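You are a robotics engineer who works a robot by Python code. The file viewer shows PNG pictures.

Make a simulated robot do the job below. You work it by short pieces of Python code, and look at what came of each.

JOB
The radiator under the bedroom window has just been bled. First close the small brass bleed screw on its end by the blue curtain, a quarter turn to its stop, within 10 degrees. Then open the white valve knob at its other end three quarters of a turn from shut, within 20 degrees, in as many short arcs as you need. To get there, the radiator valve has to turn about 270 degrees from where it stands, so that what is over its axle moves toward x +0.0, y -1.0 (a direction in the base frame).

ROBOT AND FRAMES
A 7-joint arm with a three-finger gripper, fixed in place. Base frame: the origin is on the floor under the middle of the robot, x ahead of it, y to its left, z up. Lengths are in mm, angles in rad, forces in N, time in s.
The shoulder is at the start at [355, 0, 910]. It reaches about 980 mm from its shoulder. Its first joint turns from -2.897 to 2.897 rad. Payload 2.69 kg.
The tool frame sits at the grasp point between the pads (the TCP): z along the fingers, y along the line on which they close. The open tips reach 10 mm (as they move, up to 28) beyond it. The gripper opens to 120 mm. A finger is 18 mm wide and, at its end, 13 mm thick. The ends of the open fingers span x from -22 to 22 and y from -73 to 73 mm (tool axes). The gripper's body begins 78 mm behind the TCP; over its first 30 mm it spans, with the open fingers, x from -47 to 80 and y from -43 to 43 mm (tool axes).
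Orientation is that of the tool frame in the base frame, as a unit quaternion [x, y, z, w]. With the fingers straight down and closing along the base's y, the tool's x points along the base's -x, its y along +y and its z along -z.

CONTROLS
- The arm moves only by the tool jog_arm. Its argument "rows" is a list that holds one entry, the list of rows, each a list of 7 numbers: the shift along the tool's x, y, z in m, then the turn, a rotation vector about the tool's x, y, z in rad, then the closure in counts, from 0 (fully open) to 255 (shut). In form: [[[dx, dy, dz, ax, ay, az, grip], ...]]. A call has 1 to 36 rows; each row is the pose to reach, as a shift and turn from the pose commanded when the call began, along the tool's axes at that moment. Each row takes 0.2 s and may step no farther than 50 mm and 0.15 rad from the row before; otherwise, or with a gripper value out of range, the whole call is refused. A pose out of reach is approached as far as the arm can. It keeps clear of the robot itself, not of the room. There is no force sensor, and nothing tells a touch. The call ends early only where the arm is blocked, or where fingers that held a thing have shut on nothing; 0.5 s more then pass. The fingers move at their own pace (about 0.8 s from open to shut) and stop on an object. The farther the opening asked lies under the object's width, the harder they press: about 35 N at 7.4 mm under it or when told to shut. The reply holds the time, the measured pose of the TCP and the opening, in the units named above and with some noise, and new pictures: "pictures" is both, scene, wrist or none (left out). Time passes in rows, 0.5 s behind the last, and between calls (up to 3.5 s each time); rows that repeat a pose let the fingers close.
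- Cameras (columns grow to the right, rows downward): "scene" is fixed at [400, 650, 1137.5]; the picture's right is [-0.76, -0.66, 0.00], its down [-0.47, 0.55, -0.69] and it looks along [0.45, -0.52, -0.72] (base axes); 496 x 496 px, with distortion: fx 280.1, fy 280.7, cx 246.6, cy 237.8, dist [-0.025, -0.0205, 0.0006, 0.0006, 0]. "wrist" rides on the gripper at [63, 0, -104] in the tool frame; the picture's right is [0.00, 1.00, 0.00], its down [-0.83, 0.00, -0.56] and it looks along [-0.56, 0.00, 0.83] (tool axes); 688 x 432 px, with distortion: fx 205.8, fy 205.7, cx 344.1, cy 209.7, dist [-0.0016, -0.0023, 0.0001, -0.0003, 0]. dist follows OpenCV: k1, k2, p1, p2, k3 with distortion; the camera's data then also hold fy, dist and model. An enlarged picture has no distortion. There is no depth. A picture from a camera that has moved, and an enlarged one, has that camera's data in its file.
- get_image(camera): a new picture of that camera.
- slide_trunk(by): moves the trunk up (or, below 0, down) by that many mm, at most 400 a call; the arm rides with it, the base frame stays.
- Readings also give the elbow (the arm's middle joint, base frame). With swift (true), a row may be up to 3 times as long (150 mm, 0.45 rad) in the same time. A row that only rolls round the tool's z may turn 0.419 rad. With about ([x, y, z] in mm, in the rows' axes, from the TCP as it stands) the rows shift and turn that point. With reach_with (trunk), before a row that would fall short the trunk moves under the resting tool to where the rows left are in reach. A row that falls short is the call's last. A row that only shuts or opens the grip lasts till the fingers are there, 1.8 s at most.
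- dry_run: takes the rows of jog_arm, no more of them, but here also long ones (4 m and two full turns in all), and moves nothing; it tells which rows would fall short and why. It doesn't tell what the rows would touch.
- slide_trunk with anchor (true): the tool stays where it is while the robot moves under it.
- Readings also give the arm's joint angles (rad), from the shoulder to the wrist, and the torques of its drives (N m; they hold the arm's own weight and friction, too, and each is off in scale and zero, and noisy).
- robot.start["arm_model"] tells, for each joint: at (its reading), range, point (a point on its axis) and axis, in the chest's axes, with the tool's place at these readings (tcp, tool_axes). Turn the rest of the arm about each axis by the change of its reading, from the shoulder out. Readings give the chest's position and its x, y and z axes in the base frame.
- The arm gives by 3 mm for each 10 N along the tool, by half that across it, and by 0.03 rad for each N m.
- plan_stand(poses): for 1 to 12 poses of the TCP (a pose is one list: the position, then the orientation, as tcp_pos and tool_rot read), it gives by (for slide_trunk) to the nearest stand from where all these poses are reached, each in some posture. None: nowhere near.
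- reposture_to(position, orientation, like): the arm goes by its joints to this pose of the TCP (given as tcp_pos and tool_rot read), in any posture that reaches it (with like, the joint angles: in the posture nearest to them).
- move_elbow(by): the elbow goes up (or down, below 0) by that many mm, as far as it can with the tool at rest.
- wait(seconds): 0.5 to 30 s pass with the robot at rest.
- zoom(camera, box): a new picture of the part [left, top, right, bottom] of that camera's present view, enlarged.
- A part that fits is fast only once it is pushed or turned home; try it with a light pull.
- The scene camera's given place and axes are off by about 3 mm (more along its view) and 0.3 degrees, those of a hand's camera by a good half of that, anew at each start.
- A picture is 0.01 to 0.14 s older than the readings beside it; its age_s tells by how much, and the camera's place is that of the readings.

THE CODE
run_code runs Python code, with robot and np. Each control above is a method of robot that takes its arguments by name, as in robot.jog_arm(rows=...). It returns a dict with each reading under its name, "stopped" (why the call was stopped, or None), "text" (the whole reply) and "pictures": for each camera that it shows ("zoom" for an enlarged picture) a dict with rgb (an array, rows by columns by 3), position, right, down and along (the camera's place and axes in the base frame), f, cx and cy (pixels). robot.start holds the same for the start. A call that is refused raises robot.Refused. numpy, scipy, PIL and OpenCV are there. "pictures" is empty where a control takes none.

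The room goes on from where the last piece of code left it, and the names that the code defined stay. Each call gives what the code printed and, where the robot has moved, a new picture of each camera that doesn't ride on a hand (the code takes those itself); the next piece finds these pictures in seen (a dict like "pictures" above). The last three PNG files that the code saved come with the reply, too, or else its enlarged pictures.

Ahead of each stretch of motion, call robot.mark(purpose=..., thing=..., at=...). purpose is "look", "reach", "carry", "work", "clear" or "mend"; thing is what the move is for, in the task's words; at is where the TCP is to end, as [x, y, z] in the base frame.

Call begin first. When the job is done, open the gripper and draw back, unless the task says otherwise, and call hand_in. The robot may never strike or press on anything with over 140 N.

Request:
begin()

```text
The code runs in /workdir/runs/start0.
time_s: 0.0
tcp_pos: [459.5, -288.1, 777.5]
tool_rot: [0.001, 1.0, 0.0, 0.0]
gripper_width: 120.0
joint angles: [1.941, 0.194, 0.773, 2.461, -0.257, 0.557, -0.958]
joint torques: [0.78, -9.48, 0.67, -5.51, 0.05, 0.07, 0.1]
elbow: [345.0, -105.3, 1288.4]
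trunk travel left (down, up): [-206.0, 380.0]
chest position: [355.9, -0.2, 908.2]
chest axes: [[1.0, -0.0002, -0.001], [0.0002, 1.0, 0.0003], [0.001, -0.0003, 1.0]]
at 0 s; pictures: scene
```

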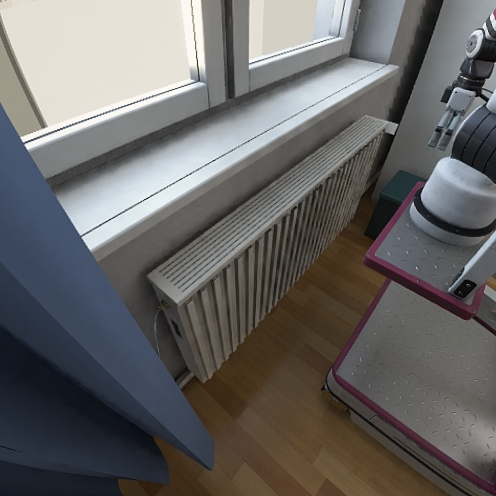

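```python
import json
from PIL import Image
s=robot.start
for k,v in s.items():
    if k!='pictures': print(k, v)
for k,p in s['pictures'].items():
    print(k,{a:b for a,b in p.items() if a!='rgb'})
z=robot.zoom(camera='scene',box=[125,265,205,345]); 
print(z['text'])
Image.fromarray(z['pictures']['zoom']['rgb']).save('z1.png'); z1=z['pictures']['zoom']
print({a:b for a,b in z1.items() if a!='rgb'})
z=robot.zoom(camera='scene',box=[350,90,430,170]); 
Image.fromarray(z['pictures']['zoom']['rgb']).save('z2.png'); z2=z['pictures']['zoom']
w=robot.get_image(camera='wrist'); w0=w['pictures']['wrist']
Image.fromarray(w0['rgb']).save('w.png')
print({a:b for a,b in w0.items() if a!='rgb'})
```

```text
stopped None
text time_s: 0.0
tcp_pos: [459.5, -288.1, 777.5]
tool_rot: [0.001, 1.0, 0.0, 0.0]
gripper_width: 120.0
joint angles: [1.941, 0.194, 0.773, 2.461, -0.257, 0.557, -0.958]
joint torques: [0.78, -9.48, 0.67, -5.51, 0.05, 0.07, 0.1]
elbow: [345.0, -105.3, 1288.4]
trunk travel left (down, up): [-206.0, 380.0]
chest position: [355.9, -0.2, 908.2]
chest axes: [[1.0, -0.0002, -0.001], [0.0002, 1.0, 0.0003], [0.001, -0.0003, 1.0]]
time_s 0.0
tcp_pos [459.5, -288.1, 777.5]
tool_rot [0.001, 1.0, 0.0, 0.0]
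gripper_width 120.0
joint angles [1.941, 0.194, 0.773, 2.461, -0.257, 0.557, -0.958]
joint torques [0.78, -9.48, 0.67, -5.51, 0.05, 0.07, 0.1]
elbow [345.0, -105.3, 1288.4]
trunk travel left (down, up) [-206.0, 380.0]
chest position [355.9, -0.2, 908.2]
chest axes [[1.0, -0.0002, -0.001], [0.0002, 1.0, 0.0003], [0.001, -0.0003, 1.0]]
arm_model {'at': [1.94116, 0.19356, 0.77248, 2.46039, -0.25709, 0.55641, -0.95836], 'range': [[-2.86234, 2.86234], [-1.46608, 2.05949], [-2.56563, 2.56563], [0.03491, 2.56563], [-2.86234, 2.86234], [-2.00713, 2.00713], [-3.00197, 3.00197]], 'point': [[-0.7, 0.2, -156.2], [-0.9, 0.3, 1.6], [-9.2, -20.8, 117.0], [-13.3, -104.9, 381.2], [30.7, -184.6, 306.4], [102.7, -286.9, 105.7], [102.8, -286.9, 35.7]], 'axis': [[0.001, -0.0003, -1.0], [0.9322, -0.3619, 0.001], [-0.0706, -0.179, 0.9813], [0.9154, 0.3792, 0.135], [0.3044, -0.4326, -0.8486], [0.8184, 0.5747, 0.0006], [0.001, -0.0004, -1.0]], 'slides': [False, False, False, False, False, False, False], 'tcp': [103.0, -287.0, -129.7], 'tool_axes': [[-1.0, 0.0001, -0.001], [0.0001, 1.0, -0.0004], [0.001, -0.0004, -1.0]]}
scene {'position': array([ 400. ,  650. , 1137.5]), 'right': array([-0.7556, -0.655 ,  0.    ]), 'down': array([-0.4728,  0.5454, -0.6921]), 'along': array([ 0.4534, -0.523 , -0.7218]), 'f': 280.1, 'cx': 246.6, 'cy': 237.8, 'fy': 280.7, 'dist': array([-0.025 , -0.0205,  0.0006,  0.0006,  0.    ]), 'model': 'radial', 'age_s': 0.037}
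wrist {'position': array([ 396.5, -287.4,  880.5]), 'right': array([-4.3e-03,  1.0e+00, -4.0e-04]), 'down': array([0.8322, 0.0037, 0.5545]), 'along': array([ 0.5544,  0.002 , -0.8322]), 'f': 205.8, 'cx': 344.1, 'cy': 209.7, 'fy': 205.7, 'dist': array([-0.0016, -0.0023,  0.0001, -0.0003,  0.    ]), 'model': 'radial', 'age_s': 0.035}
6.09 times; it has an f, cx and cy of its own
{'position': array([ 400. ,  650. , 1137.5]), 'right': array([-0.7556, -0.655 ,  0.    ]), 'down': array([-0.4728,  0.5454, -0.6921]), 'along': array([ 0.4534, -0.523 , -0.7218]), 'f': 1706.2, 'cx': 749.7, 'cy': -164.2, 'age_s': 0.037}
{'position': array([ 396.5, -287.4,  880.5]), 'right': array([-4.3e-03,  1.0e+00, -4.0e-04]), 'down': array([0.8322, 0.0037, 0.5545]), 'along': array([ 0.5544,  0.002 , -0.8322]), 'f': 205.8, 'cx': 344.1, 'cy': 209.7, 'fy': 205.7, 'dist': array([-0.0016, -0.0023,  0.0001, -0.0003,  0.    ]), 'model': 'radial', 'age_s': 0.035}
at 0 s; pictures: z1.png, z2.png, w.png
```

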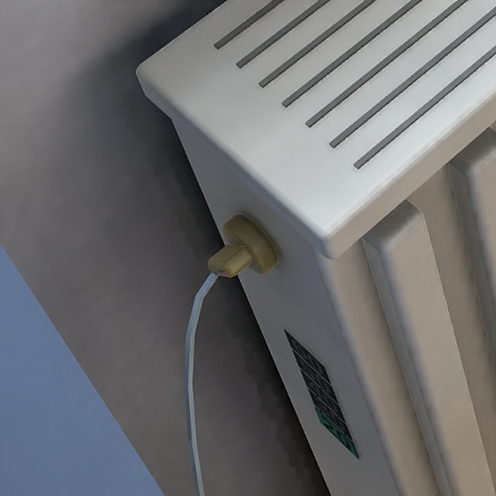

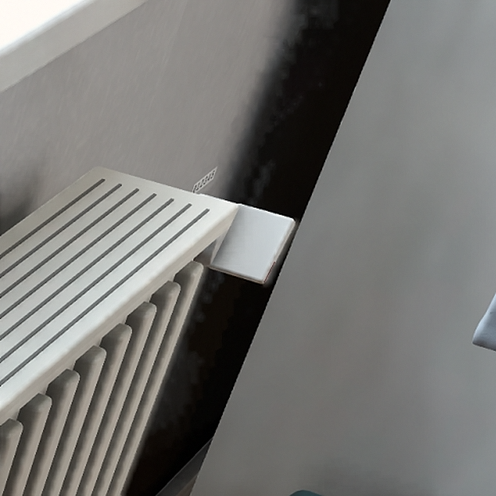

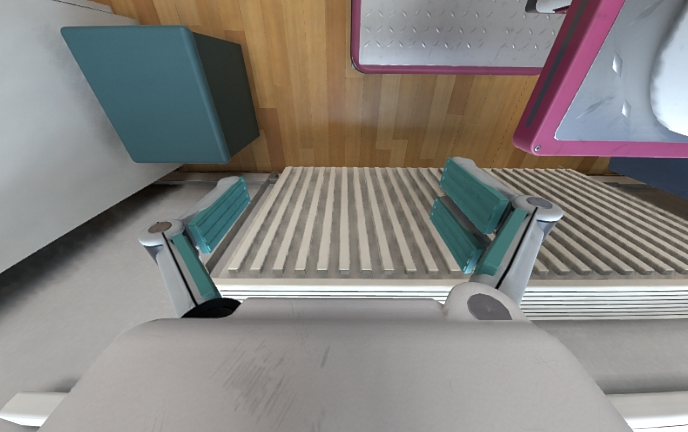

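```python
def zm(cam,box,name):
    z=robot.zoom(camera=cam,box=box); p=z['pictures']['zoom']
    Image.fromarray(p['rgb']).save(name); return p
za=zm('scene',[150,291,178,319],'z1.png')
zb=zm('wrist',[150,130,350,330],'z2.png')
sc=s['pictures']['scene']
Image.fromarray(sc['rgb']).resize((1488,1488),Image.LANCZOS).save('z3.png')
print(zb['rgb'].shape)
```

```text
(433, 688, 3)
at 0 s; pictures: z1.png, z2.png, z3.png
```

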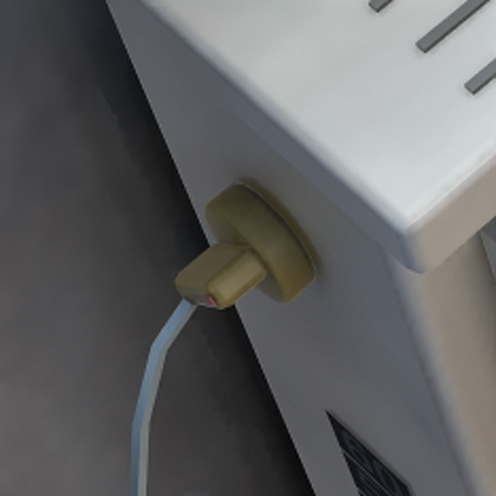

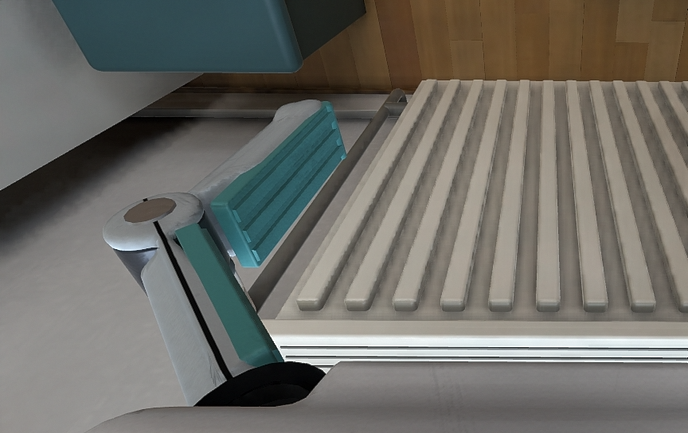

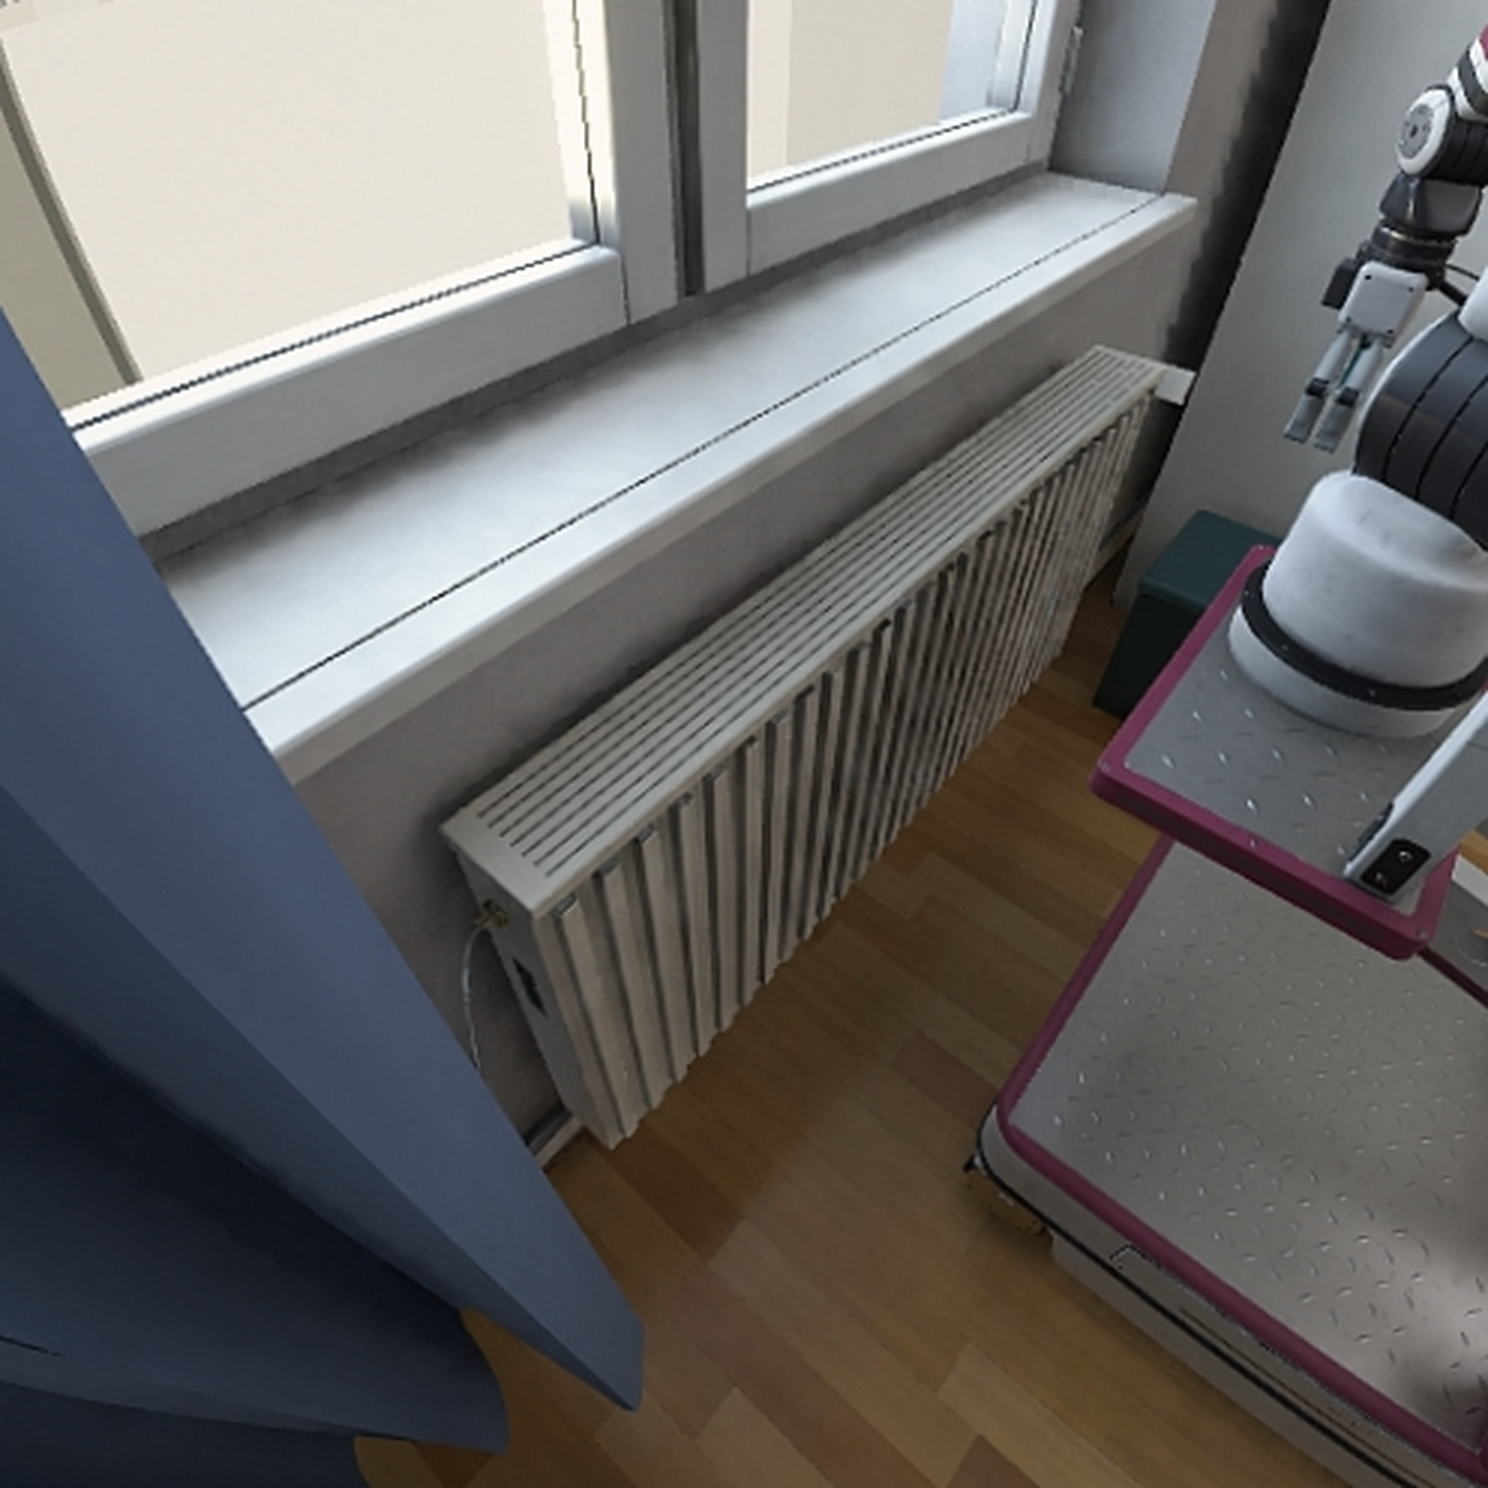

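```python
import cv2
from scipy.spatial.transform import Rotation as Rot
np.set_printoptions(precision=3,suppress=True,linewidth=160)
def ray(p,u,v):
    fx=p['f']; fy=p.get('fy',fx)
    if 'dist' in p:
        K=np.array([[fx,0,p['cx']],[0,fy,p['cy']],[0,0,1]])
        a=cv2.undistortPoints(np.array([[[u,v]]],float),K,np.array(p['dist']))[0,0]
    else: a=np.array([(u-p['cx'])/fx,(v-p['cy'])/fy])
    d=a[0]*np.array(p['right'])+a[1]*np.array(p['down'])+np.array(p['along'])
    return np.array(p['position'],float),d/np.linalg.norm(d)
def proj(p,P):
    d=np.array(P,float)-p['position']
    c=np.array([d@p['right'],d@p['down'],d@p['along']])
    fx=p['f']; fy=p.get('fy',fx)
    K=np.array([[fx,0,p['cx']],[0,fy,p['cy']],[0,0,1]])
    return cv2.projectPoints(c.reshape(1,3),np.zeros(3),np.zeros(3),K,np.array(p.get('dist',np.zeros(5))))[0][0,0]
def hit(p,u,v,ax,val):
    o,d=ray(p,u,v); return o+d*(val-o[ax])/d[ax]
def tri(*rs):
    A=np.zeros((3,3));b=np.zeros(3)
    for o,d in rs:
        M=np.eye(3)-np.outer(d,d);A+=M;b+=M@o
    P=np.linalg.solve(A,b)
    return P,[np.linalg.norm(np.cross(P-o,d)) for o,d in rs]
def yline(r1,r2):
    (o1,d1),(o2,d2)=r1,r2
    t=np.linalg.solve(np.array([[d1[0],-d2[0]],[d1[2],-d2[2]]]),np.array([o2[0]-o1[0],o2[2]-o1[2]]))
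    return o1+t[0]*d1,o2+t[1]*d2
print(yline(ray(z1,328,238),ray(zb,276,335)))
print(yline(ray(z2,238,205),ray(zb,276,335)))
print(yline(ray(sc,612/3,1150/3),ray(zb,421,81)))
print(yline(ray(sc,1058/3,657/3),ray(zb,421,81)))
zc=zm('scene',[372,108,408,144],'z1.png')
zd=zm('wrist',[180,220,290,320],'z2.png')
ze=zm('scene',[150,290,200,345],'z3.png')
```

```text
(array([674.854, 529.107, 677.445]), array([ 674.854, -484.081,  677.445]))
(array([ 681.25 , -524.47 ,  672.779]), array([ 681.25 , -488.6  ,  672.779]))
(array([695.93 , 524.007, 142.335]), array([ 695.93 , -509.063,  142.335]))
(array([ 681.519, -499.277,  177.86 ]), array([ 681.519, -498.395,  177.86 ]))
at 0 s; pictures: z1.png, z2.png, z3.png
```

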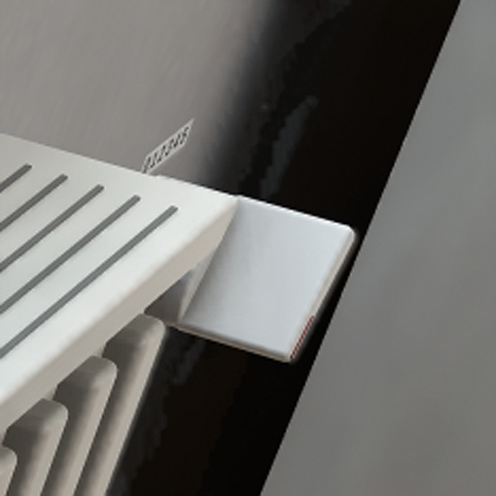

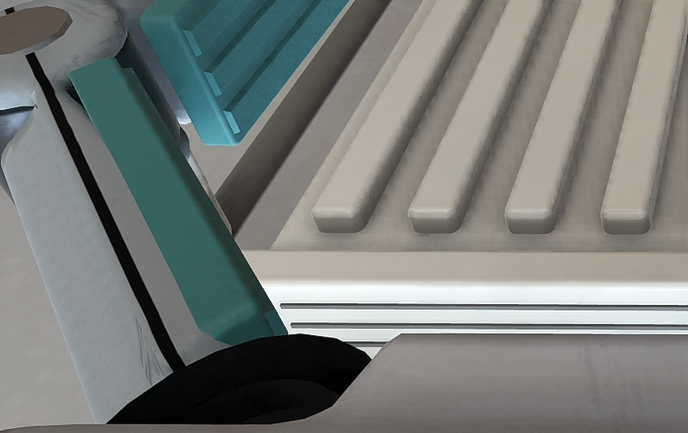

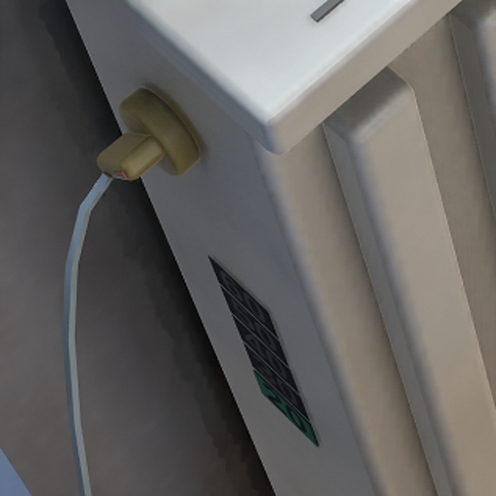

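```python
def rect(p,O,ex,ey,W,H,sc_):
    us,vs=np.meshgrid(np.arange(W*sc_)/sc_,np.arange(H*sc_)/sc_)
    P=np.array(O)+us[...,None]*np.array(ex)+vs[...,None]*np.array(ey)
    d=P-p['position']
    c=np.stack([d@p['right'],d@p['down'],d@p['along']],-1)
    u=p['f']*c[...,0]/c[...,2]+p['cx']; v=p.get('fy',p['f'])*c[...,1]/c[...,2]+p['cy']
    return cv2.remap(p['rgb'],u.astype('f4'),v.astype('f4'),cv2.INTER_CUBIC)
print('top corners',hit(z1,328,238,2,676),hit(z1,137,68,2,676),hit(z2,238,205,2,676),hit(z2,97,167,2,676))
print('screw base',hit(za,272,238,1,526),'label',hit(ze,210,257,1,526),hit(ze,318,445,1,526))
zl=zm('scene',[163,316,191,344],'z2.png')
im=rect(zl,[770,526,610],[-1,0,0],[0,0,-1],80,100,8)
im=np.clip(im.astype(float)*2.2,0,255).astype('u1')
Image.fromarray(im).save('z1.png')
zs=zm('scene',[157,298,171,312],'z3.png')
```

```text
top corners [675.717 528.728 676.   ] [773.499 529.215 676.   ] [ 679.3  -516.33  676.  ] [ 774.881 -512.816  676.   ]
screw base [740.191 526.    598.687] label [746.911 526.    525.331] [723.639 526.    443.393]
at 0 s; pictures: z2.png, z1.png, z3.png
```

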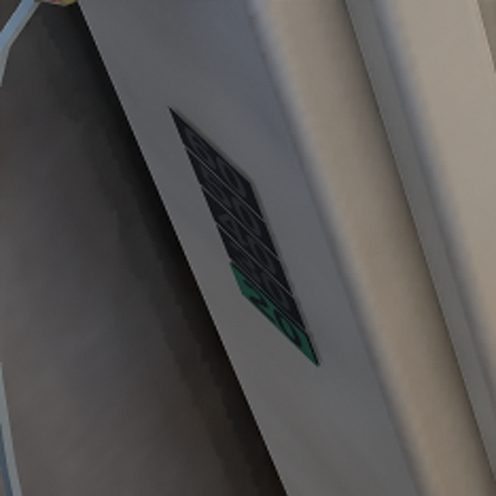

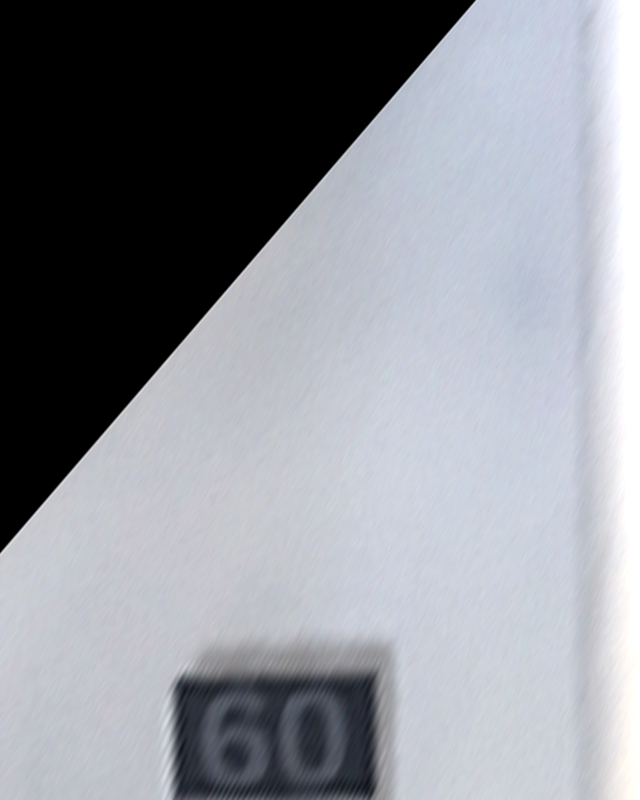

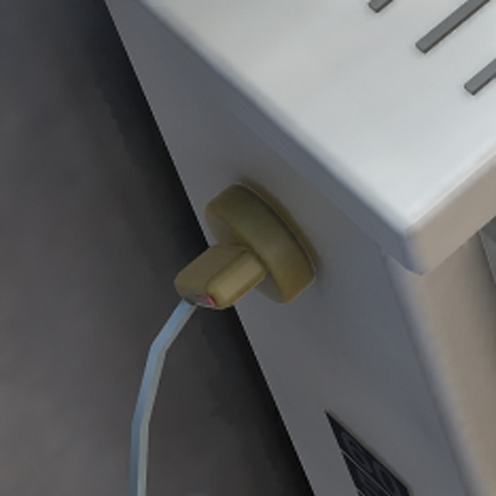

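```python
zw=zm('wrist',[560,140,688,220],'z1.png')
zc2=zm('scene',[60,330,260,496],'z2.png')
zw2=zm('wrist',[0,230,320,432],'z3.png')
for u,v in [(0,105),(90,249),(160,358),(214,441),(213,470),(168,482),(157,437),(118,480),(0,330)]:
    o,d=ray(sc,u,v); print((u,v),d,np.degrees(np.arctan2(d[1],d[0])),hit(sc,u,v,2,0))
```

```text
(0, 105) [ 0.958 -0.127 -0.257] -7.573494404527058 [4637.456   86.598    0.   ]
(90, 249) [ 0.75  -0.114 -0.652] -8.631306507947025 [1707.516  451.526    0.   ]
(160, 358) [ 0.428 -0.073 -0.901] -9.726518160806226 [940.579 557.34    0.   ]
(214, 441) [ 0.156 -0.034 -0.987] -12.32539446184798 [579.406 610.8     0.   ]
(213, 470) [ 0.11   0.017 -0.994] 8.858237608760732 [525.43  669.548   0.   ]
(168, 482) [ 0.179  0.117 -0.977] 33.24055445559987 [608.318 786.53    0.   ]
(157, 437) [ 0.28   0.069 -0.958] 13.830789645139717 [732.339 731.82    0.   ]
(118, 480) [ 0.272  0.201 -0.941] 36.427582160518575 [728.883 892.718   0.   ]
(0, 330) [ 0.704  0.191 -0.684] 15.165928848366516 [1571.16  967.45    0.  ]
at 0 s; pictures: z1.png, z2.png, z3.png
```

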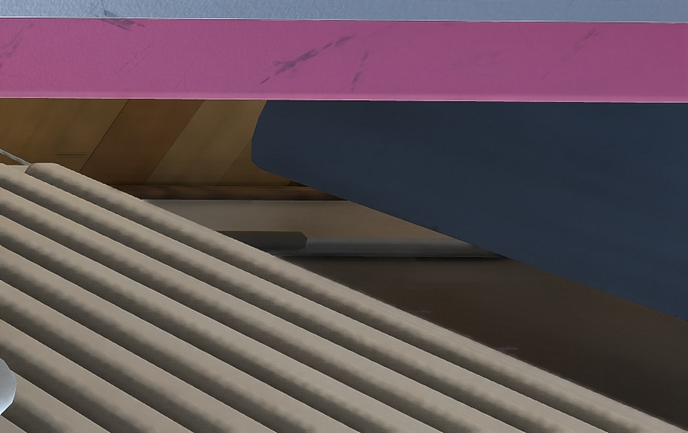

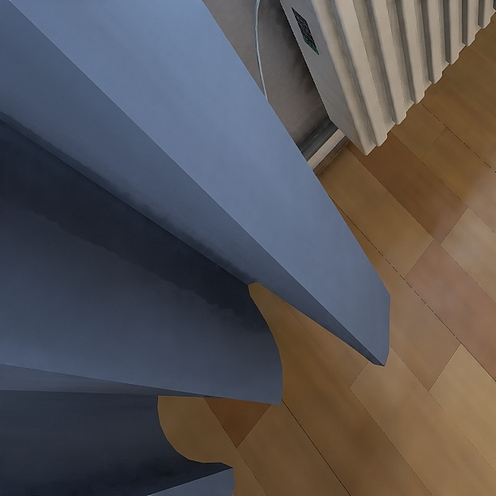

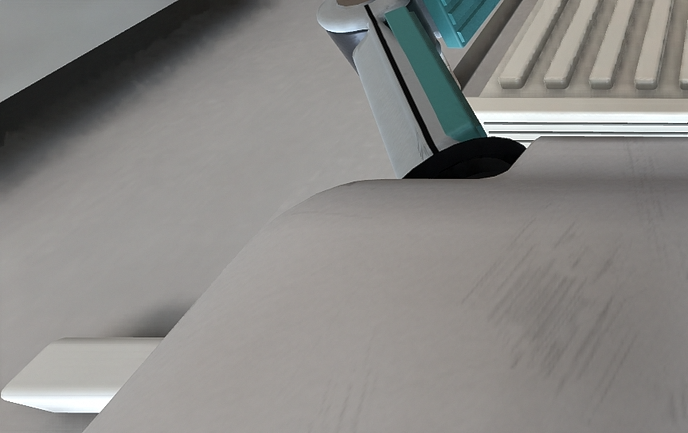

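```python
for u,v in [(266,100),(251,138),(252,164),(450,238),(688,320),(688,105)]:
    o,d=ray(zw,u,v); print((u,v),d,[hit(zw,u,v,1,y).round() for y in (560,620,700,800,900)])
for a in [(390,293),(385,366),(250,283),(281,403),(158,397),(233,467)]:
    print(a,[hit(zc2,*a,2,z).round() for z in (0,100,300)])
    for b in [(251,138),(252,164)]:
        print('   ',b,tri(ray(zc2,*a),ray(zw,*b)))
print('wall floor',hit(zw,200,199,2,0),hit(zc2,330,165,2,0),hit(zb,300,88,2,0))
print('sill',tri(ray(sc,1195/3,200/3),ray(zw2,3,400)),yline(ray(sc,280/3,757/3),ray(zw2,3,400)))
```

```text
(266, 100) [ 0.198  0.786 -0.585] [array([610., 560., 250.]), array([625., 620., 205.]), array([646., 700., 146.]), array([671., 800.,  71.]), array([696., 900.,  -3.])]
(251, 138) [ 0.219  0.786 -0.579] [array([633., 560., 256.]), array([649., 620., 212.]), array([672., 700., 153.]), array([699., 800.,  79.]), array([727., 900.,   5.])]
(252, 164) [ 0.232  0.787 -0.571] [array([646., 560., 266.]), array([664., 620., 222.]), array([687., 700., 164.]), array([717., 800.,  91.]), array([746., 900.,  19.])]
(450, 238) [ 0.245  0.829 -0.502] [array([647., 560., 367.]), array([665., 620., 331.]), array([689., 700., 282.]), array([718., 800., 222.]), array([748., 900., 161.])]
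(688, 320) [ 0.254  0.865 -0.432] [array([646., 560., 457.]), array([663., 620., 427.]), array([687., 700., 387.]), array([716., 800., 337.]), array([746., 900., 288.])]
(688, 105) [ 0.166  0.858 -0.486] [array([561., 560., 400.]), array([572., 620., 366.]), array([588., 700., 321.]), array([607., 800., 264.]), array([627., 900., 208.])]
(390, 293) [array([578., 611.,   0.]), array([562., 614., 100.]), array([531., 621., 300.])]
    (251, 138) (array([594.64 , 609.919, 217.062]), [np.float64(50.92323093824647), np.float64(50.923230938246604)])
    (252, 164) (array([600.293, 608.138, 228.764]), [np.float64(58.56574614405992), np.float64(58.56574614405995)])
(385, 366) [array([525., 672.,   0.]), array([514., 670., 100.]), array([492., 666., 300.])]
    (251, 138) (array([579.66 , 653.252, 190.439]), [np.float64(76.6414610961645), np.float64(76.64146109616458)])
    (252, 164) (array([585.386, 650.139, 204.512]), [np.float64(84.30060678006836), np.float64(84.30060678006834)])
(250, 283) [array([741., 737.,   0.]), array([711., 729., 100.]), array([651., 714., 300.])]
    (251, 138) (array([689.279, 726.569, 135.821]), [np.float64(10.550439472003925), np.float64(10.550439472003937)])
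    (252, 164) (array([695.979, 725.487, 145.833]), [np.float64(1.2430809603313735), np.float64(1.2430809603313828)])
(281, 403) [array([602., 788.,   0.]), array([584., 776., 100.]), array([549., 752., 300.])]
    (251, 138) (array([636.972, 768.328, 100.549]), [np.float64(52.64733127478002), np.float64(52.64733127477994)])
    (252, 164) (array([642.988, 764.034, 116.154]), [np.float64(61.609744566677406), np.float64(61.60974456667725)])
(158, 397) [array([730., 891.,   0.]), array([701., 870., 100.]), array([643., 828., 300.])]
    (251, 138) (array([725.058, 888.218,  14.39 ]), [np.float64(1.033489607014932), np.float64(1.033489607014778)])
    (252, 164) (array([732.165, 884.916,  28.042]), [np.float64(9.646968153455699), np.float64(9.646968153455857)])
(233, 467) [array([600., 865.,   0.]), array([582., 846., 100.]), array([547., 808., 300.])]
    (251, 138) (array([651.814, 847.933,  42.979]), [np.float64(59.64436499930114), np.float64(59.64436499930095)])
    (252, 164) (array([657.872, 841.736,  61.299]), [np.float64(69.17024307174572), np.float64(69.17024307174569)])
wall floor [788.1   902.992   0.   ] [773.42  555.664   0.   ] [ 770.479 -810.456    0.   ]
sill (array([ 772.233, -741.927,  814.557]), [np.float64(2.3481860769663916), np.float64(2.34818607696643)]) (array([755.093, 594.501, 819.635]), array([ 755.093, -722.222,  819.635]))
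at 0 s; pictures: none, as the robot has not moved
```

```python
im=Image.fromarray(za['rgb']).crop((155,165,335,345)).resize((1080,1080),Image.BICUBIC)
im=Image.fromarray(np.clip(np.array(im).astype(float)*1.8,0,255).astype('u1')); im.save('z1.png')
print({a:b for a,b in za.items() if a!='rgb'})
AM=s['arm_model']; q0=np.array(AM['at']); RNG=np.array(AM['range'])
def fk(q,chest=np.array([355.9,-0.2,908.2])):
    R=np.eye(3);t=np.zeros(3);pts=[];axs=[]
    for i in range(7):
        p=np.array(AM['point'][i]);a=np.array(AM['axis'][i]);a=a/np.linalg.norm(a)
        pts.append(R@p+t+chest);axs.append(R@a)
        Ri=Rot.from_rotvec(a*(q[i]-q0[i])).as_matrix()
        t=t+R@(p-Ri@p);R=R@Ri
    return R@np.array(AM['tcp'])+t+chest,R@np.array(AM['tool_axes']).T,np.array(pts),np.array(axs)
print(fk(q0))
print('plate',yline(ray(sc,1095/3,772/3),ray(w0,530,152)),yline(ray(sc,1255/3,548/3),ray(w0,530,152)))
print('knob',[hit(zc,*a,1,-540) for a in [(355,232),(295,362),(178,325),(238,200)]])
print('bin',tri(ray(sc,1198/3,510/3),ray(w0,135,161)),tri(ray(sc,1140/3,585/3),ray(w0,227,162)))
print('side wall',hit(sc,1115/3,605/3,2,0),hit(w0,182,166,2,0))
```

```text
{'position': array([ 400. ,  650. , 1137.5]), 'right': array([-0.756, -0.655,  0.   ]), 'down': array([-0.473,  0.545, -0.692]), 'along': array([ 0.453, -0.523, -0.722]), 'f': 3386.2, 'cx': 1251.3, 'cy': -566.7, 'age_s': 0.037}
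(array([ 458.9, -287.2,  778.5]), array([[-1.   ,  0.   ,  0.001],
       [ 0.   ,  1.   , -0.   ],
       [-0.001, -0.   , -1.   ]]), array([[ 355.2,    0. ,  752. ],
       [ 355. ,    0.1,  909.8],
       [ 346.7,  -21. , 1025.2],
       [ 342.6, -105.1, 1289.4],
       [ 386.6, -184.8, 1214.6],
       [ 458.6, -287.1, 1013.9],
       [ 458.7, -287.1,  943.9]]), array([[ 0.001, -0.   , -1.   ],
       [ 0.932, -0.362,  0.001],
       [-0.071, -0.179,  0.981],
       [ 0.915,  0.379,  0.135],
       [ 0.304, -0.433, -0.849],
       [ 0.818,  0.575,  0.001],
       [ 0.001, -0.   , -1.   ]]))
plate (array([458.165, 204.223, 687.593]), array([ 458.165, -110.233,  687.593])) (array([ 461.657, -170.065,  676.667]), array([ 461.657, -100.199,  676.667]))
knob [array([ 647.248, -540.   ,  666.818]), array([ 649.46 , -540.   ,  623.171]), array([ 688.541, -540.   ,  623.571]), array([ 684.579, -540.   ,  666.412])]
bin (array([ 630.716, -931.527,  275.07 ]), [np.float64(7.097239059342483), np.float64(7.097239059342359)]) (array([ 629.837, -650.027,  268.152]), [np.float64(1.4122317404661617), np.float64(1.4122317404660867)])
side wall [ 715.578 -947.828    0.   ] [  749.328 -1017.403     0.   ]
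at 0 s; pictures: z1.png
```

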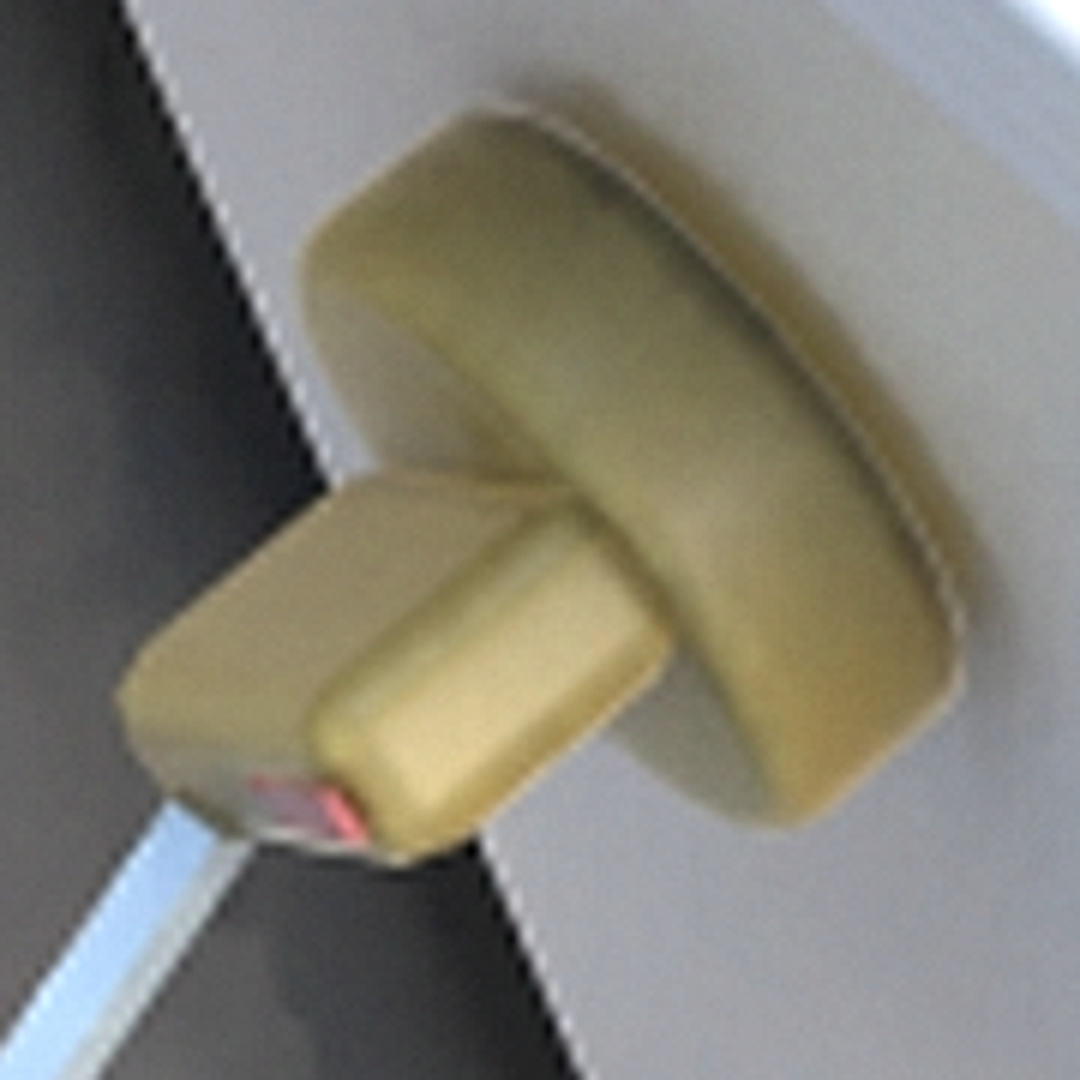

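```python
f=lambda a:(155+a[0]/6-0.42,165+a[1]/6-0.42)
for y,pts in [(551,[(112,685),(315,715),(415,875),(205,838)]),(539,[(375,462),(580,490),(682,645)]),(539,[(303,265),(790,828)]),(532,[(480,105),(962,680)])]:
    P=np.array([hit(za,*f(a),1,y) for a in pts]);print(P,P.mean(0)); 
    d=np.diff(P,axis=0);print(np.linalg.norm(d,axis=1),np.degrees(np.arctan2(d[:,2],-d[:,0])))
```

```text
[[719.776 551.    640.772]
 [705.367 551.    655.713]
 [703.128 551.    649.943]
 [717.856 551.    634.751]] [711.532 551.    645.295]
[20.757  6.189 21.159] [  46.038  -68.79  -134.111]
[[728.988 539.    626.73 ]
 [714.661 539.    641.26 ]
 [711.896 539.    636.106]] [718.515 539.    634.699]
[20.405  5.849] [ 45.403 -61.779]
[[728.119 539.    638.279]
 [709.49  539.    628.927]] [718.804 539.    633.603]
[20.845] [-26.655]
[[730.214 532.    635.722]
 [712.101 532.    624.745]] [721.158 532.    630.234]
[21.18] [-31.215]
at 0 s; pictures: none, as the robot has not moved
```

```python
from scipy.interpolate import CubicSpline
from scipy.spatial.transform import Slerp, RotationSpline
CMD={'p':np.array(s['tcp_pos'],float),'R':Rot.from_quat(s['tool_rot']),'g':0}
def cnt(w): return float(np.clip(round(255*(1-w/120)),0,255))
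def mkrows(poses):
    Ri=CMD['R'].inv()
    return [[*map(float,Ri.apply(p-CMD['p'])/1000),*map(float,(Ri*R).as_rotvec()),int(round(g))] for p,R,g in poses]
def path(wps,vmax=44,wmax=0.135,ramp=3):
    W=[(CMD['p'],CMD['R'],CMD['g'])]+[(np.array(p,float),R,g) for p,R,g in wps]
    d=[max(np.linalg.norm(b[0]-a[0])/vmax,(a[1].inv()*b[1]).magnitude()/wmax,1e-3) for a,b in zip(W,W[1:])]
    t=np.r_[0,np.cumsum(d)]
    cs=CubicSpline(t,[w[0] for w in W],bc_type='natural'); sl=Slerp(t,Rot.concatenate([w[1] for w in W]))
    tt=np.linspace(0,t[-1],600);P=cs(tt);Rs=sl(np.clip(tt,0,t[-1]))
    ds=np.maximum(np.linalg.norm(np.diff(P,axis=0),axis=1)/vmax,(Rs[:-1].inv()*Rs[1:]).magnitude()/wmax)+1e-9
    S=np.r_[0,np.cumsum(ds)]
    n=1
    while True:
        v=np.array([min(1,(i+1)/ramp,(n-i)/ramp) for i in range(n)])
        if v.sum()>=S[-1]:break
        n+=1
    ti=np.clip(np.interp(np.cumsum(v)/v.sum()*S[-1],S,tt),0,t[-1])
    return [(cs(x),sl(x),np.interp(x,t,[w[2] for w in W])) for x in ti]
LAST={}
def go(poses,pictures='none',**kw):
    global LAST
    a=dict(rows=[mkrows(poses)],**kw)
    if pictures!='none':a['pictures']=pictures
    r=robot.jog_arm(**a);LAST=r
    CMD.update(p=np.array(poses[-1][0]),R=poses[-1][1],g=poses[-1][2])
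    print(r['text']);print('stopped',r['stopped'],'| err mm',np.array(r['tcp_pos'])-CMD['p'],'deg',np.degrees((Rot.from_quat(r['tool_rot'])*CMD['R'].inv()).as_rotvec()))
    return r
def dry(poses):
    r=robot.dry_run(rows=[mkrows(poses)]);print(r['text']);return r
Rd=Rot.from_quat([0,1,0,0])
ps=path([([590,-80,800],Rd,60),([610,200,800],Rd,140),([570,460,790],Rd,cnt(30))])
print(len(ps));print(np.array([p[0] for p in ps]).round())
d=dry(ps)
```

```text
21
[[ 468. -277.  779.]
 [ 485. -255.  782.]
 [ 510. -222.  786.]
 [ 534. -188.  791.]
 [ 556. -153.  794.]
 [ 575. -116.  798.]
 [ 591.  -77.  800.]
 [ 603.  -37.  802.]
 [ 610.    4.  803.]
 [ 614.   46.  803.]
 [ 616.   87.  803.]
 [ 615.  129.  802.]
 [ 613.  171.  801.]
 [ 609.  212.  800.]
 [ 604.  254.  798.]
 [ 598.  295.  797.]
 [ 592.  337.  795.]
 [ 585.  378.  793.]
 [ 577.  419.  792.]
 [ 573.  446.  791.]
 [ 570.  460.  790.]]
would fall short: row 4, 5, 6, 7, 8, 9, 10, 11, 12, 13, 14, 15, 16, 17, 18, 19, 20, 21 (row 4: joint 4 at its end (1 is at the shoulder); short by 11.0 mm and 0.0 rad; another posture of the arm reaches the last pose; with reach_with the robot looks for a place from which the rows are in reach)
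at 0 s; pictures: scene
```

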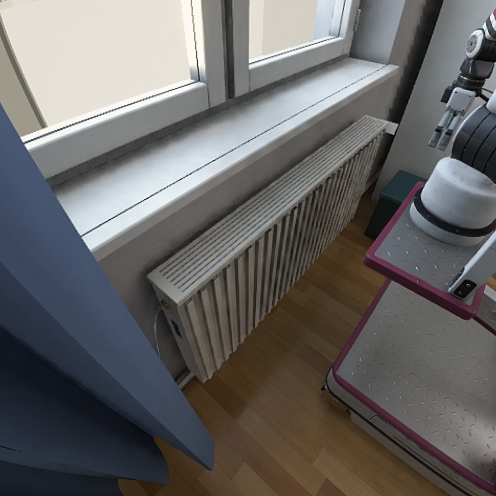

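```python
ps=path([([590,-200,795],Rd,30),([660,0,810],Rd,85),([645,230,805],Rd,140),([570,460,790],Rd,cnt(30))])
print(len(ps));print(np.array([p[0] for p in ps]).round().T)
d=dry(ps)
def frame(z,x):
    z=np.array(z,float);z/=np.linalg.norm(z);x=np.array(x,float);x-=z*(x@z);x/=np.linalg.norm(x)
    return Rot.from_matrix(np.c_[x,np.cross(z,x),z])
def Rs(el,al=0):
    e=np.radians(el);a=np.radians(al);w=np.array([-np.cos(e),0,np.sin(e)]);m=np.array([0,-1.,0])
    return frame(m*np.cos(a)-w*np.sin(a),w)
for al in (0,20,35):
    print(al,robot.plan_stand(poses=[[725,560,623,*Rs(e,al).as_quat()] for e in (45,0,-45)])['text'])
print(d.keys())
```

```text
22
[[ 472.  497.  533.  567.  597.  619.  636.  648.  656.  661.  663.  663.  660.  655.  648.  638.  627.  614.  600.  585.  575.  570.]
 [-282. -269. -247. -222. -192. -156. -118.  -77.  -35.    7.   49.   92.  134.  176.  218.  259.  300.  341.  381.  420.  447.  460.]
 [ 779.  782.  787.  792.  796.  800.  804.  807.  809.  810.  811.  810.  809.  808.  806.  803.  801.  798.  796.  793.  791.  790.]]
every row is in reach
0 by: None
20 by: None
35 by: None
dict_keys(['stopped', 'text', 'every row is in reach', 'pictures'])
at 0 s; pictures: scene
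```

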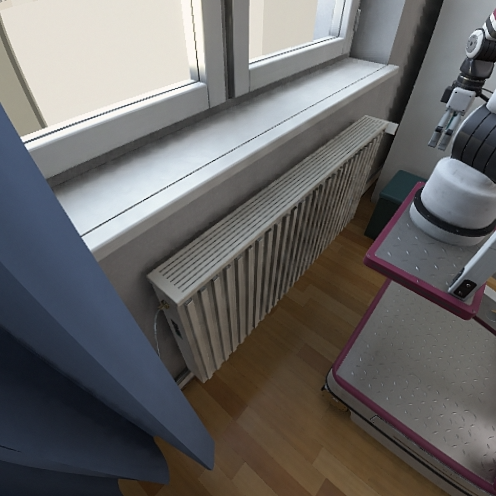

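```python
robot.mark(purpose='reach',thing='brass bleed screw',at=[570,460,790])
r=go(ps,'both'); w1=r['pictures']['wrist']
Image.fromarray(w1['rgb']).resize((1376,864),Image.LANCZOS).save('w.png')
```

```text
time_s: 5.6
tcp_pos: [568.0, 459.6, 790.8]
tool_rot: [0.0, 1.0, -0.001, 0.0]
gripper_width: 31.4
joint angles: [-0.531, 0.66, 0.843, 1.806, -0.597, 0.951, 1.632]
joint torques: [0.83, -19.75, 4.54, -7.03, 0.1, 0.06, 0.08]
elbow: [567.6, 154.6, 1207.1]
joints allow a turn about the tool's z of: [1.745, -5.061]
trunk travel left (down, up): [-206.0, 380.0]
chest position: [355.7, 0.6, 909.5]
chest axes: [[1.0, 0.0001, -0.0012], [-0.0001, 1.0, -0.001], [0.0012, 0.001, 1.0]]
stopped None | err mm [-2.  -0.4  0.8] deg [-0.115  0.     0.   ]
at 6 s; pictures: scene, w.png
```

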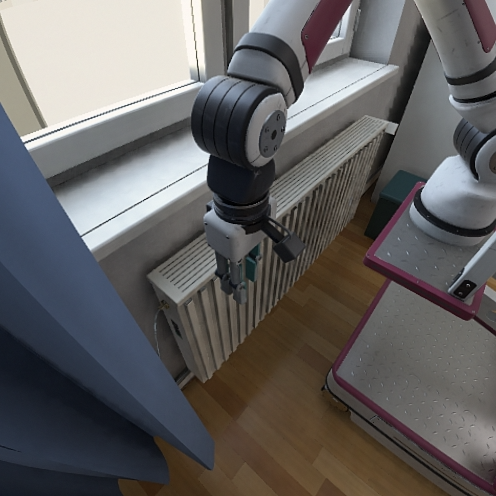

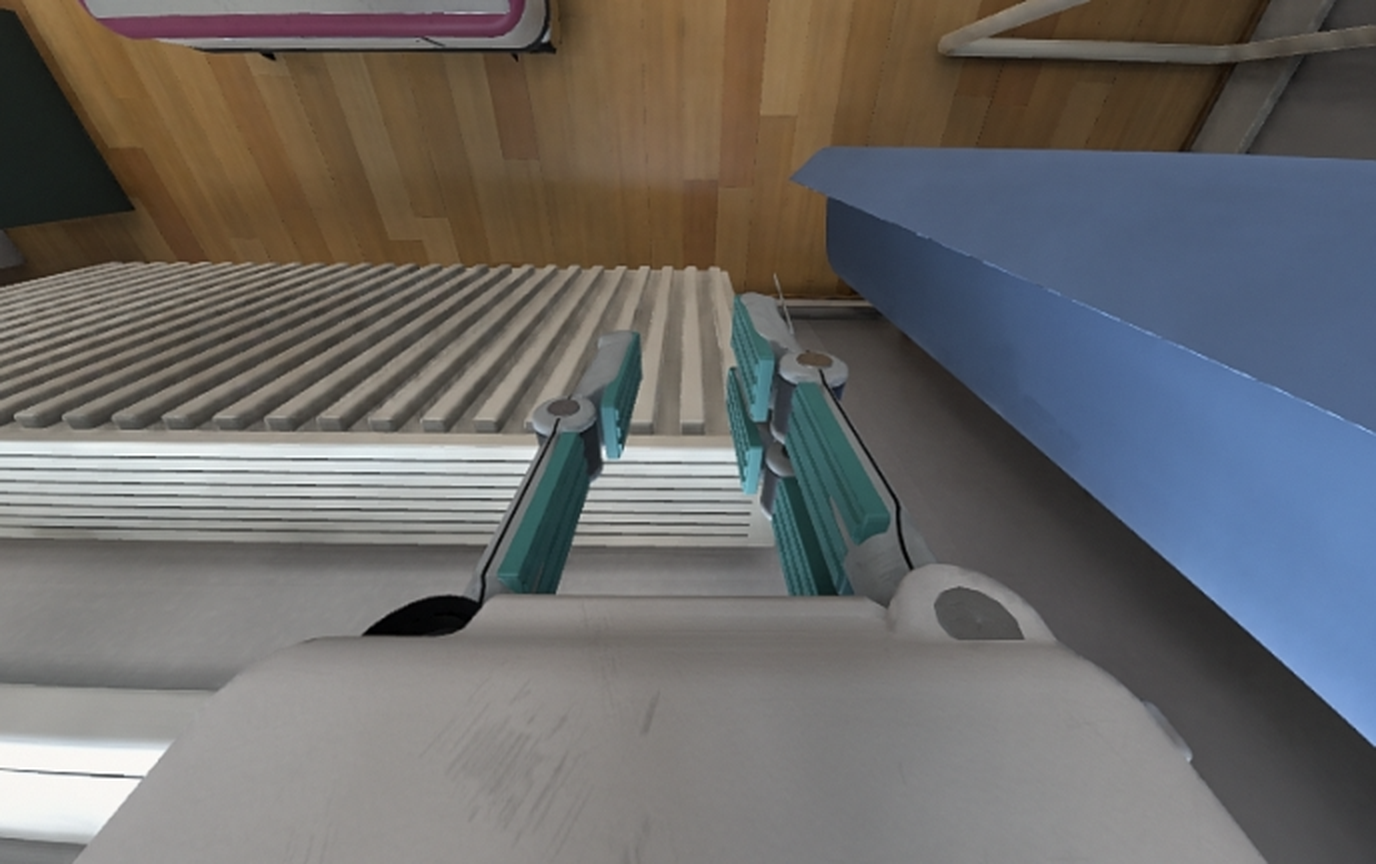

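```python
print('edge',tri(ray(w1,395,89),ray(zc2,390,293)))
print('peak',tri(ray(w1,414,74),ray(zc2,385,366)))
print('rear',tri(ray(w1,416,136),ray(zw,252,164)), tri(ray(w1,413,110),ray(zc2,250,283)))
def planeline(p,a,b):
    o,d1=ray(p,*a);_,d2=ray(p,*b);n=np.cross(d1,d2);return o,n/np.linalg.norm(n)
def isect(pl1,pl2,z):
    return np.linalg.solve(np.array([pl1[1],pl2[1],[0,0,1]]),[pl1[0]@pl1[1],pl2[0]@pl2[1],z])
for z in (100,400,620,800,1000):
    print(z,isect(planeline(w1,(395,89),(687,217)),planeline(sc,(0,105),(214,441)),z),isect(planeline(w1,(414,74),(687,80)),planeline(zc2,(385,366),(0,115)),z),isect(planeline(w1,(418,138),(687,373)),planeline(zw,(252,164),(688,320)),z))
wa=zm('wrist',[340,125,460,280],'z1.png')
sa=zm('scene',[190,190,320,320],'z2.png')
print({a:b for a,b in wa.items() if a!='rgb'})
```

```text
edge (array([549.298, 615.317, 165.065]), [np.float64(2.7141146535236107), np.float64(2.7141146535237044)])
peak (array([508.087, 668.743, 151.898]), [np.float64(0.20725686880165176), np.float64(0.20725686880164337)])
rear (array([688.846, 708.979, 157.447]), [np.float64(1.0395235867183947), np.float64(1.0395235867187764)]) (array([634.31 , 692.599, 223.761]), [np.float64(45.98618570598827), np.float64(45.986185705988156)])
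100 [546.524 616.456 100.   ] [508.094 668.183 100.   ] [690.551 710.901 100.   ]
400 [552.42  619.921 400.   ] [506.952 671.257 400.   ] [692.121 717.797 400.   ]
620 [556.743 622.462 620.   ] [506.114 673.511 620.   ] [693.273 722.855 620.   ]
800 [560.28  624.541 800.   ] [505.429 675.355 800.   ] [694.215 726.993 800.   ]
1000 [ 564.211  626.851 1000.   ] [ 504.668  677.404 1000.   ] [ 695.261  731.591 1000.   ]
{'position': array([505.5, 460.3, 894.4]), 'right': array([-0.007,  1.   , -0.003]), 'down': array([0.831, 0.008, 0.556]), 'along': array([ 0.556,  0.001, -0.831]), 'f': 573.7, 'cx': 187.7, 'cy': 236.6, 'age_s': 0.026}
at 6 s; pictures: z1.png, z2.png
```

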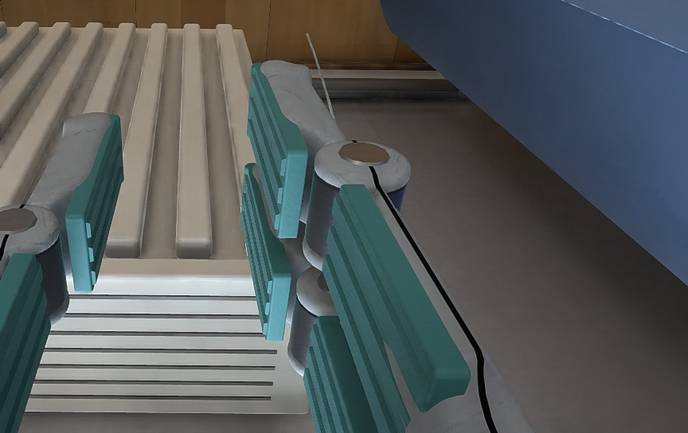

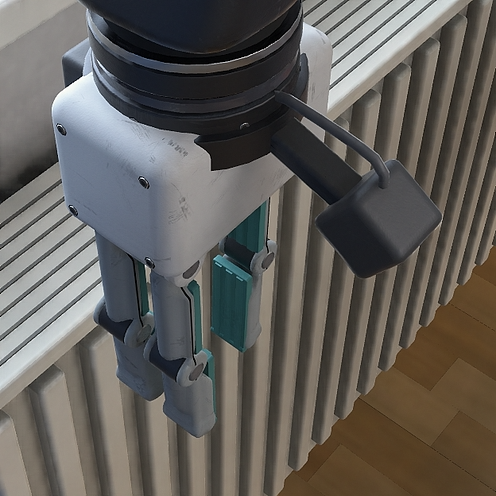

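```python
def totool(p,r):
    R=Rot.from_quat(r['tool_rot']).inv();q=dict(p)
    q['position']=R.apply(p['position']-np.array(r['tcp_pos']))
    for k in('right','down','along'):q[k]=R.apply(p[k])
    return q
r1=r
wt=totool(wa,r1);print(wt['position'],wt['right'],wt['down'],wt['along'])
print('outer pad',[hit(wt,*a,1,15.7).round(1) for a in [(251,65),(248,135),(279,237),(289,152)]])
print('inner pad',[hit(wt,*a,1,15.7).round(1) for a in [(245,165),(241,215),(266,339),(274,277)]])
print('single',[hit(wt,*a,1,-15.7).round(1) for a in [(121,116),(123,175),(92,291),(86,215)]])
st=totool(sa,r1)
print('cam housing y=+14',[hit(st,*a,1,14).round() for a in [(317,225),(360,277)]],'y=-14',[hit(st,*a,1,-14).round() for a in [(397,160),(441,212)]])
print('cable',[hit(st,*a,1,0).round() for a in [(283,95),(370,150),(388,180)]])
print('body',[hit(st,*a,1,43).round() for a in [(52,105),(70,212),(165,278),(160,180)]])
print('tips in scene',[proj(st,P).round() for P in [(22,15.7,27),(22,28.7,27),(4,28.7,27),(9,-15.7,27),(-9,-15.7,27)]])
def Re(e,lean=0):
    e=np.radians(e);l=np.radians(lean)
    return frame([np.cos(e)*np.cos(l),-np.sin(l),-np.sin(e)*np.cos(l)],[0,1,0])
S=np.array([725,560,623.])
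def rad(e): return np.array([-np.cos(np.radians(e)),0,np.sin(np.radians(e))])
ps=path([(S+rad(55)*95+[0,4,0],Re(55),cnt(36))])
print(len(ps),ps[-1][0])
dry(ps+[(S+rad(55)*35,Re(55),180),(S+rad(30)*30,Re(30),180),(S+rad(0)*30,Re(0),180)]);
```

```text
[  62.5      0.493 -103.601] [0.007 1.    0.001] [-0.831  0.007 -0.556] [-0.556  0.003  0.831]
outer pad [array([20.7, 15.7, 32.7]), array([ 4.5, 15.7, 28.7]), array([ 10.4,  15.7, -25.6]), array([ 25.7,  15.7, -25.8])]
inner pad [array([-4.8, 15.7, 30.7]), array([-20.8,  15.7,  32. ]), array([-13.5,  15.7, -24.4]), array([  1.9,  15.7, -25.3])]
single [array([  8.6, -15.7,  30.2]), array([ -6. , -15.7,  26.9]), array([ -0.6, -15.7, -26.4]), array([ 13.7, -15.7, -24.6])]
cam housing y=+14 [array([  55.,   14., -112.]), array([  71.,   14., -102.])] y=-14 [array([  62.,  -14., -123.]), array([  79.,  -14., -113.])]
cable [array([  29.,    0., -139.]), array([  61.,    0., -137.]), array([  68.,    0., -129.])]
body [array([ -24.,   43., -133.]), array([-23.,  43., -86.]), array([ 19.,  43., -86.]), array([  20.,   43., -130.])]
tips in scene [array([226., 418.]), array([205., 439.]), array([171., 413.]), array([251., 351.]), array([219., 328.])]
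15 [670.51  564.    700.819]
would fall short: row 15, 17, 18 (row 15: the arm would meet the robot's body; short by 7.0 mm and 0.07 rad; another posture of the arm reaches the last pose; with reach_with the robot looks for a place from which the rows are in reach)
at 6 s; pictures: scene
```

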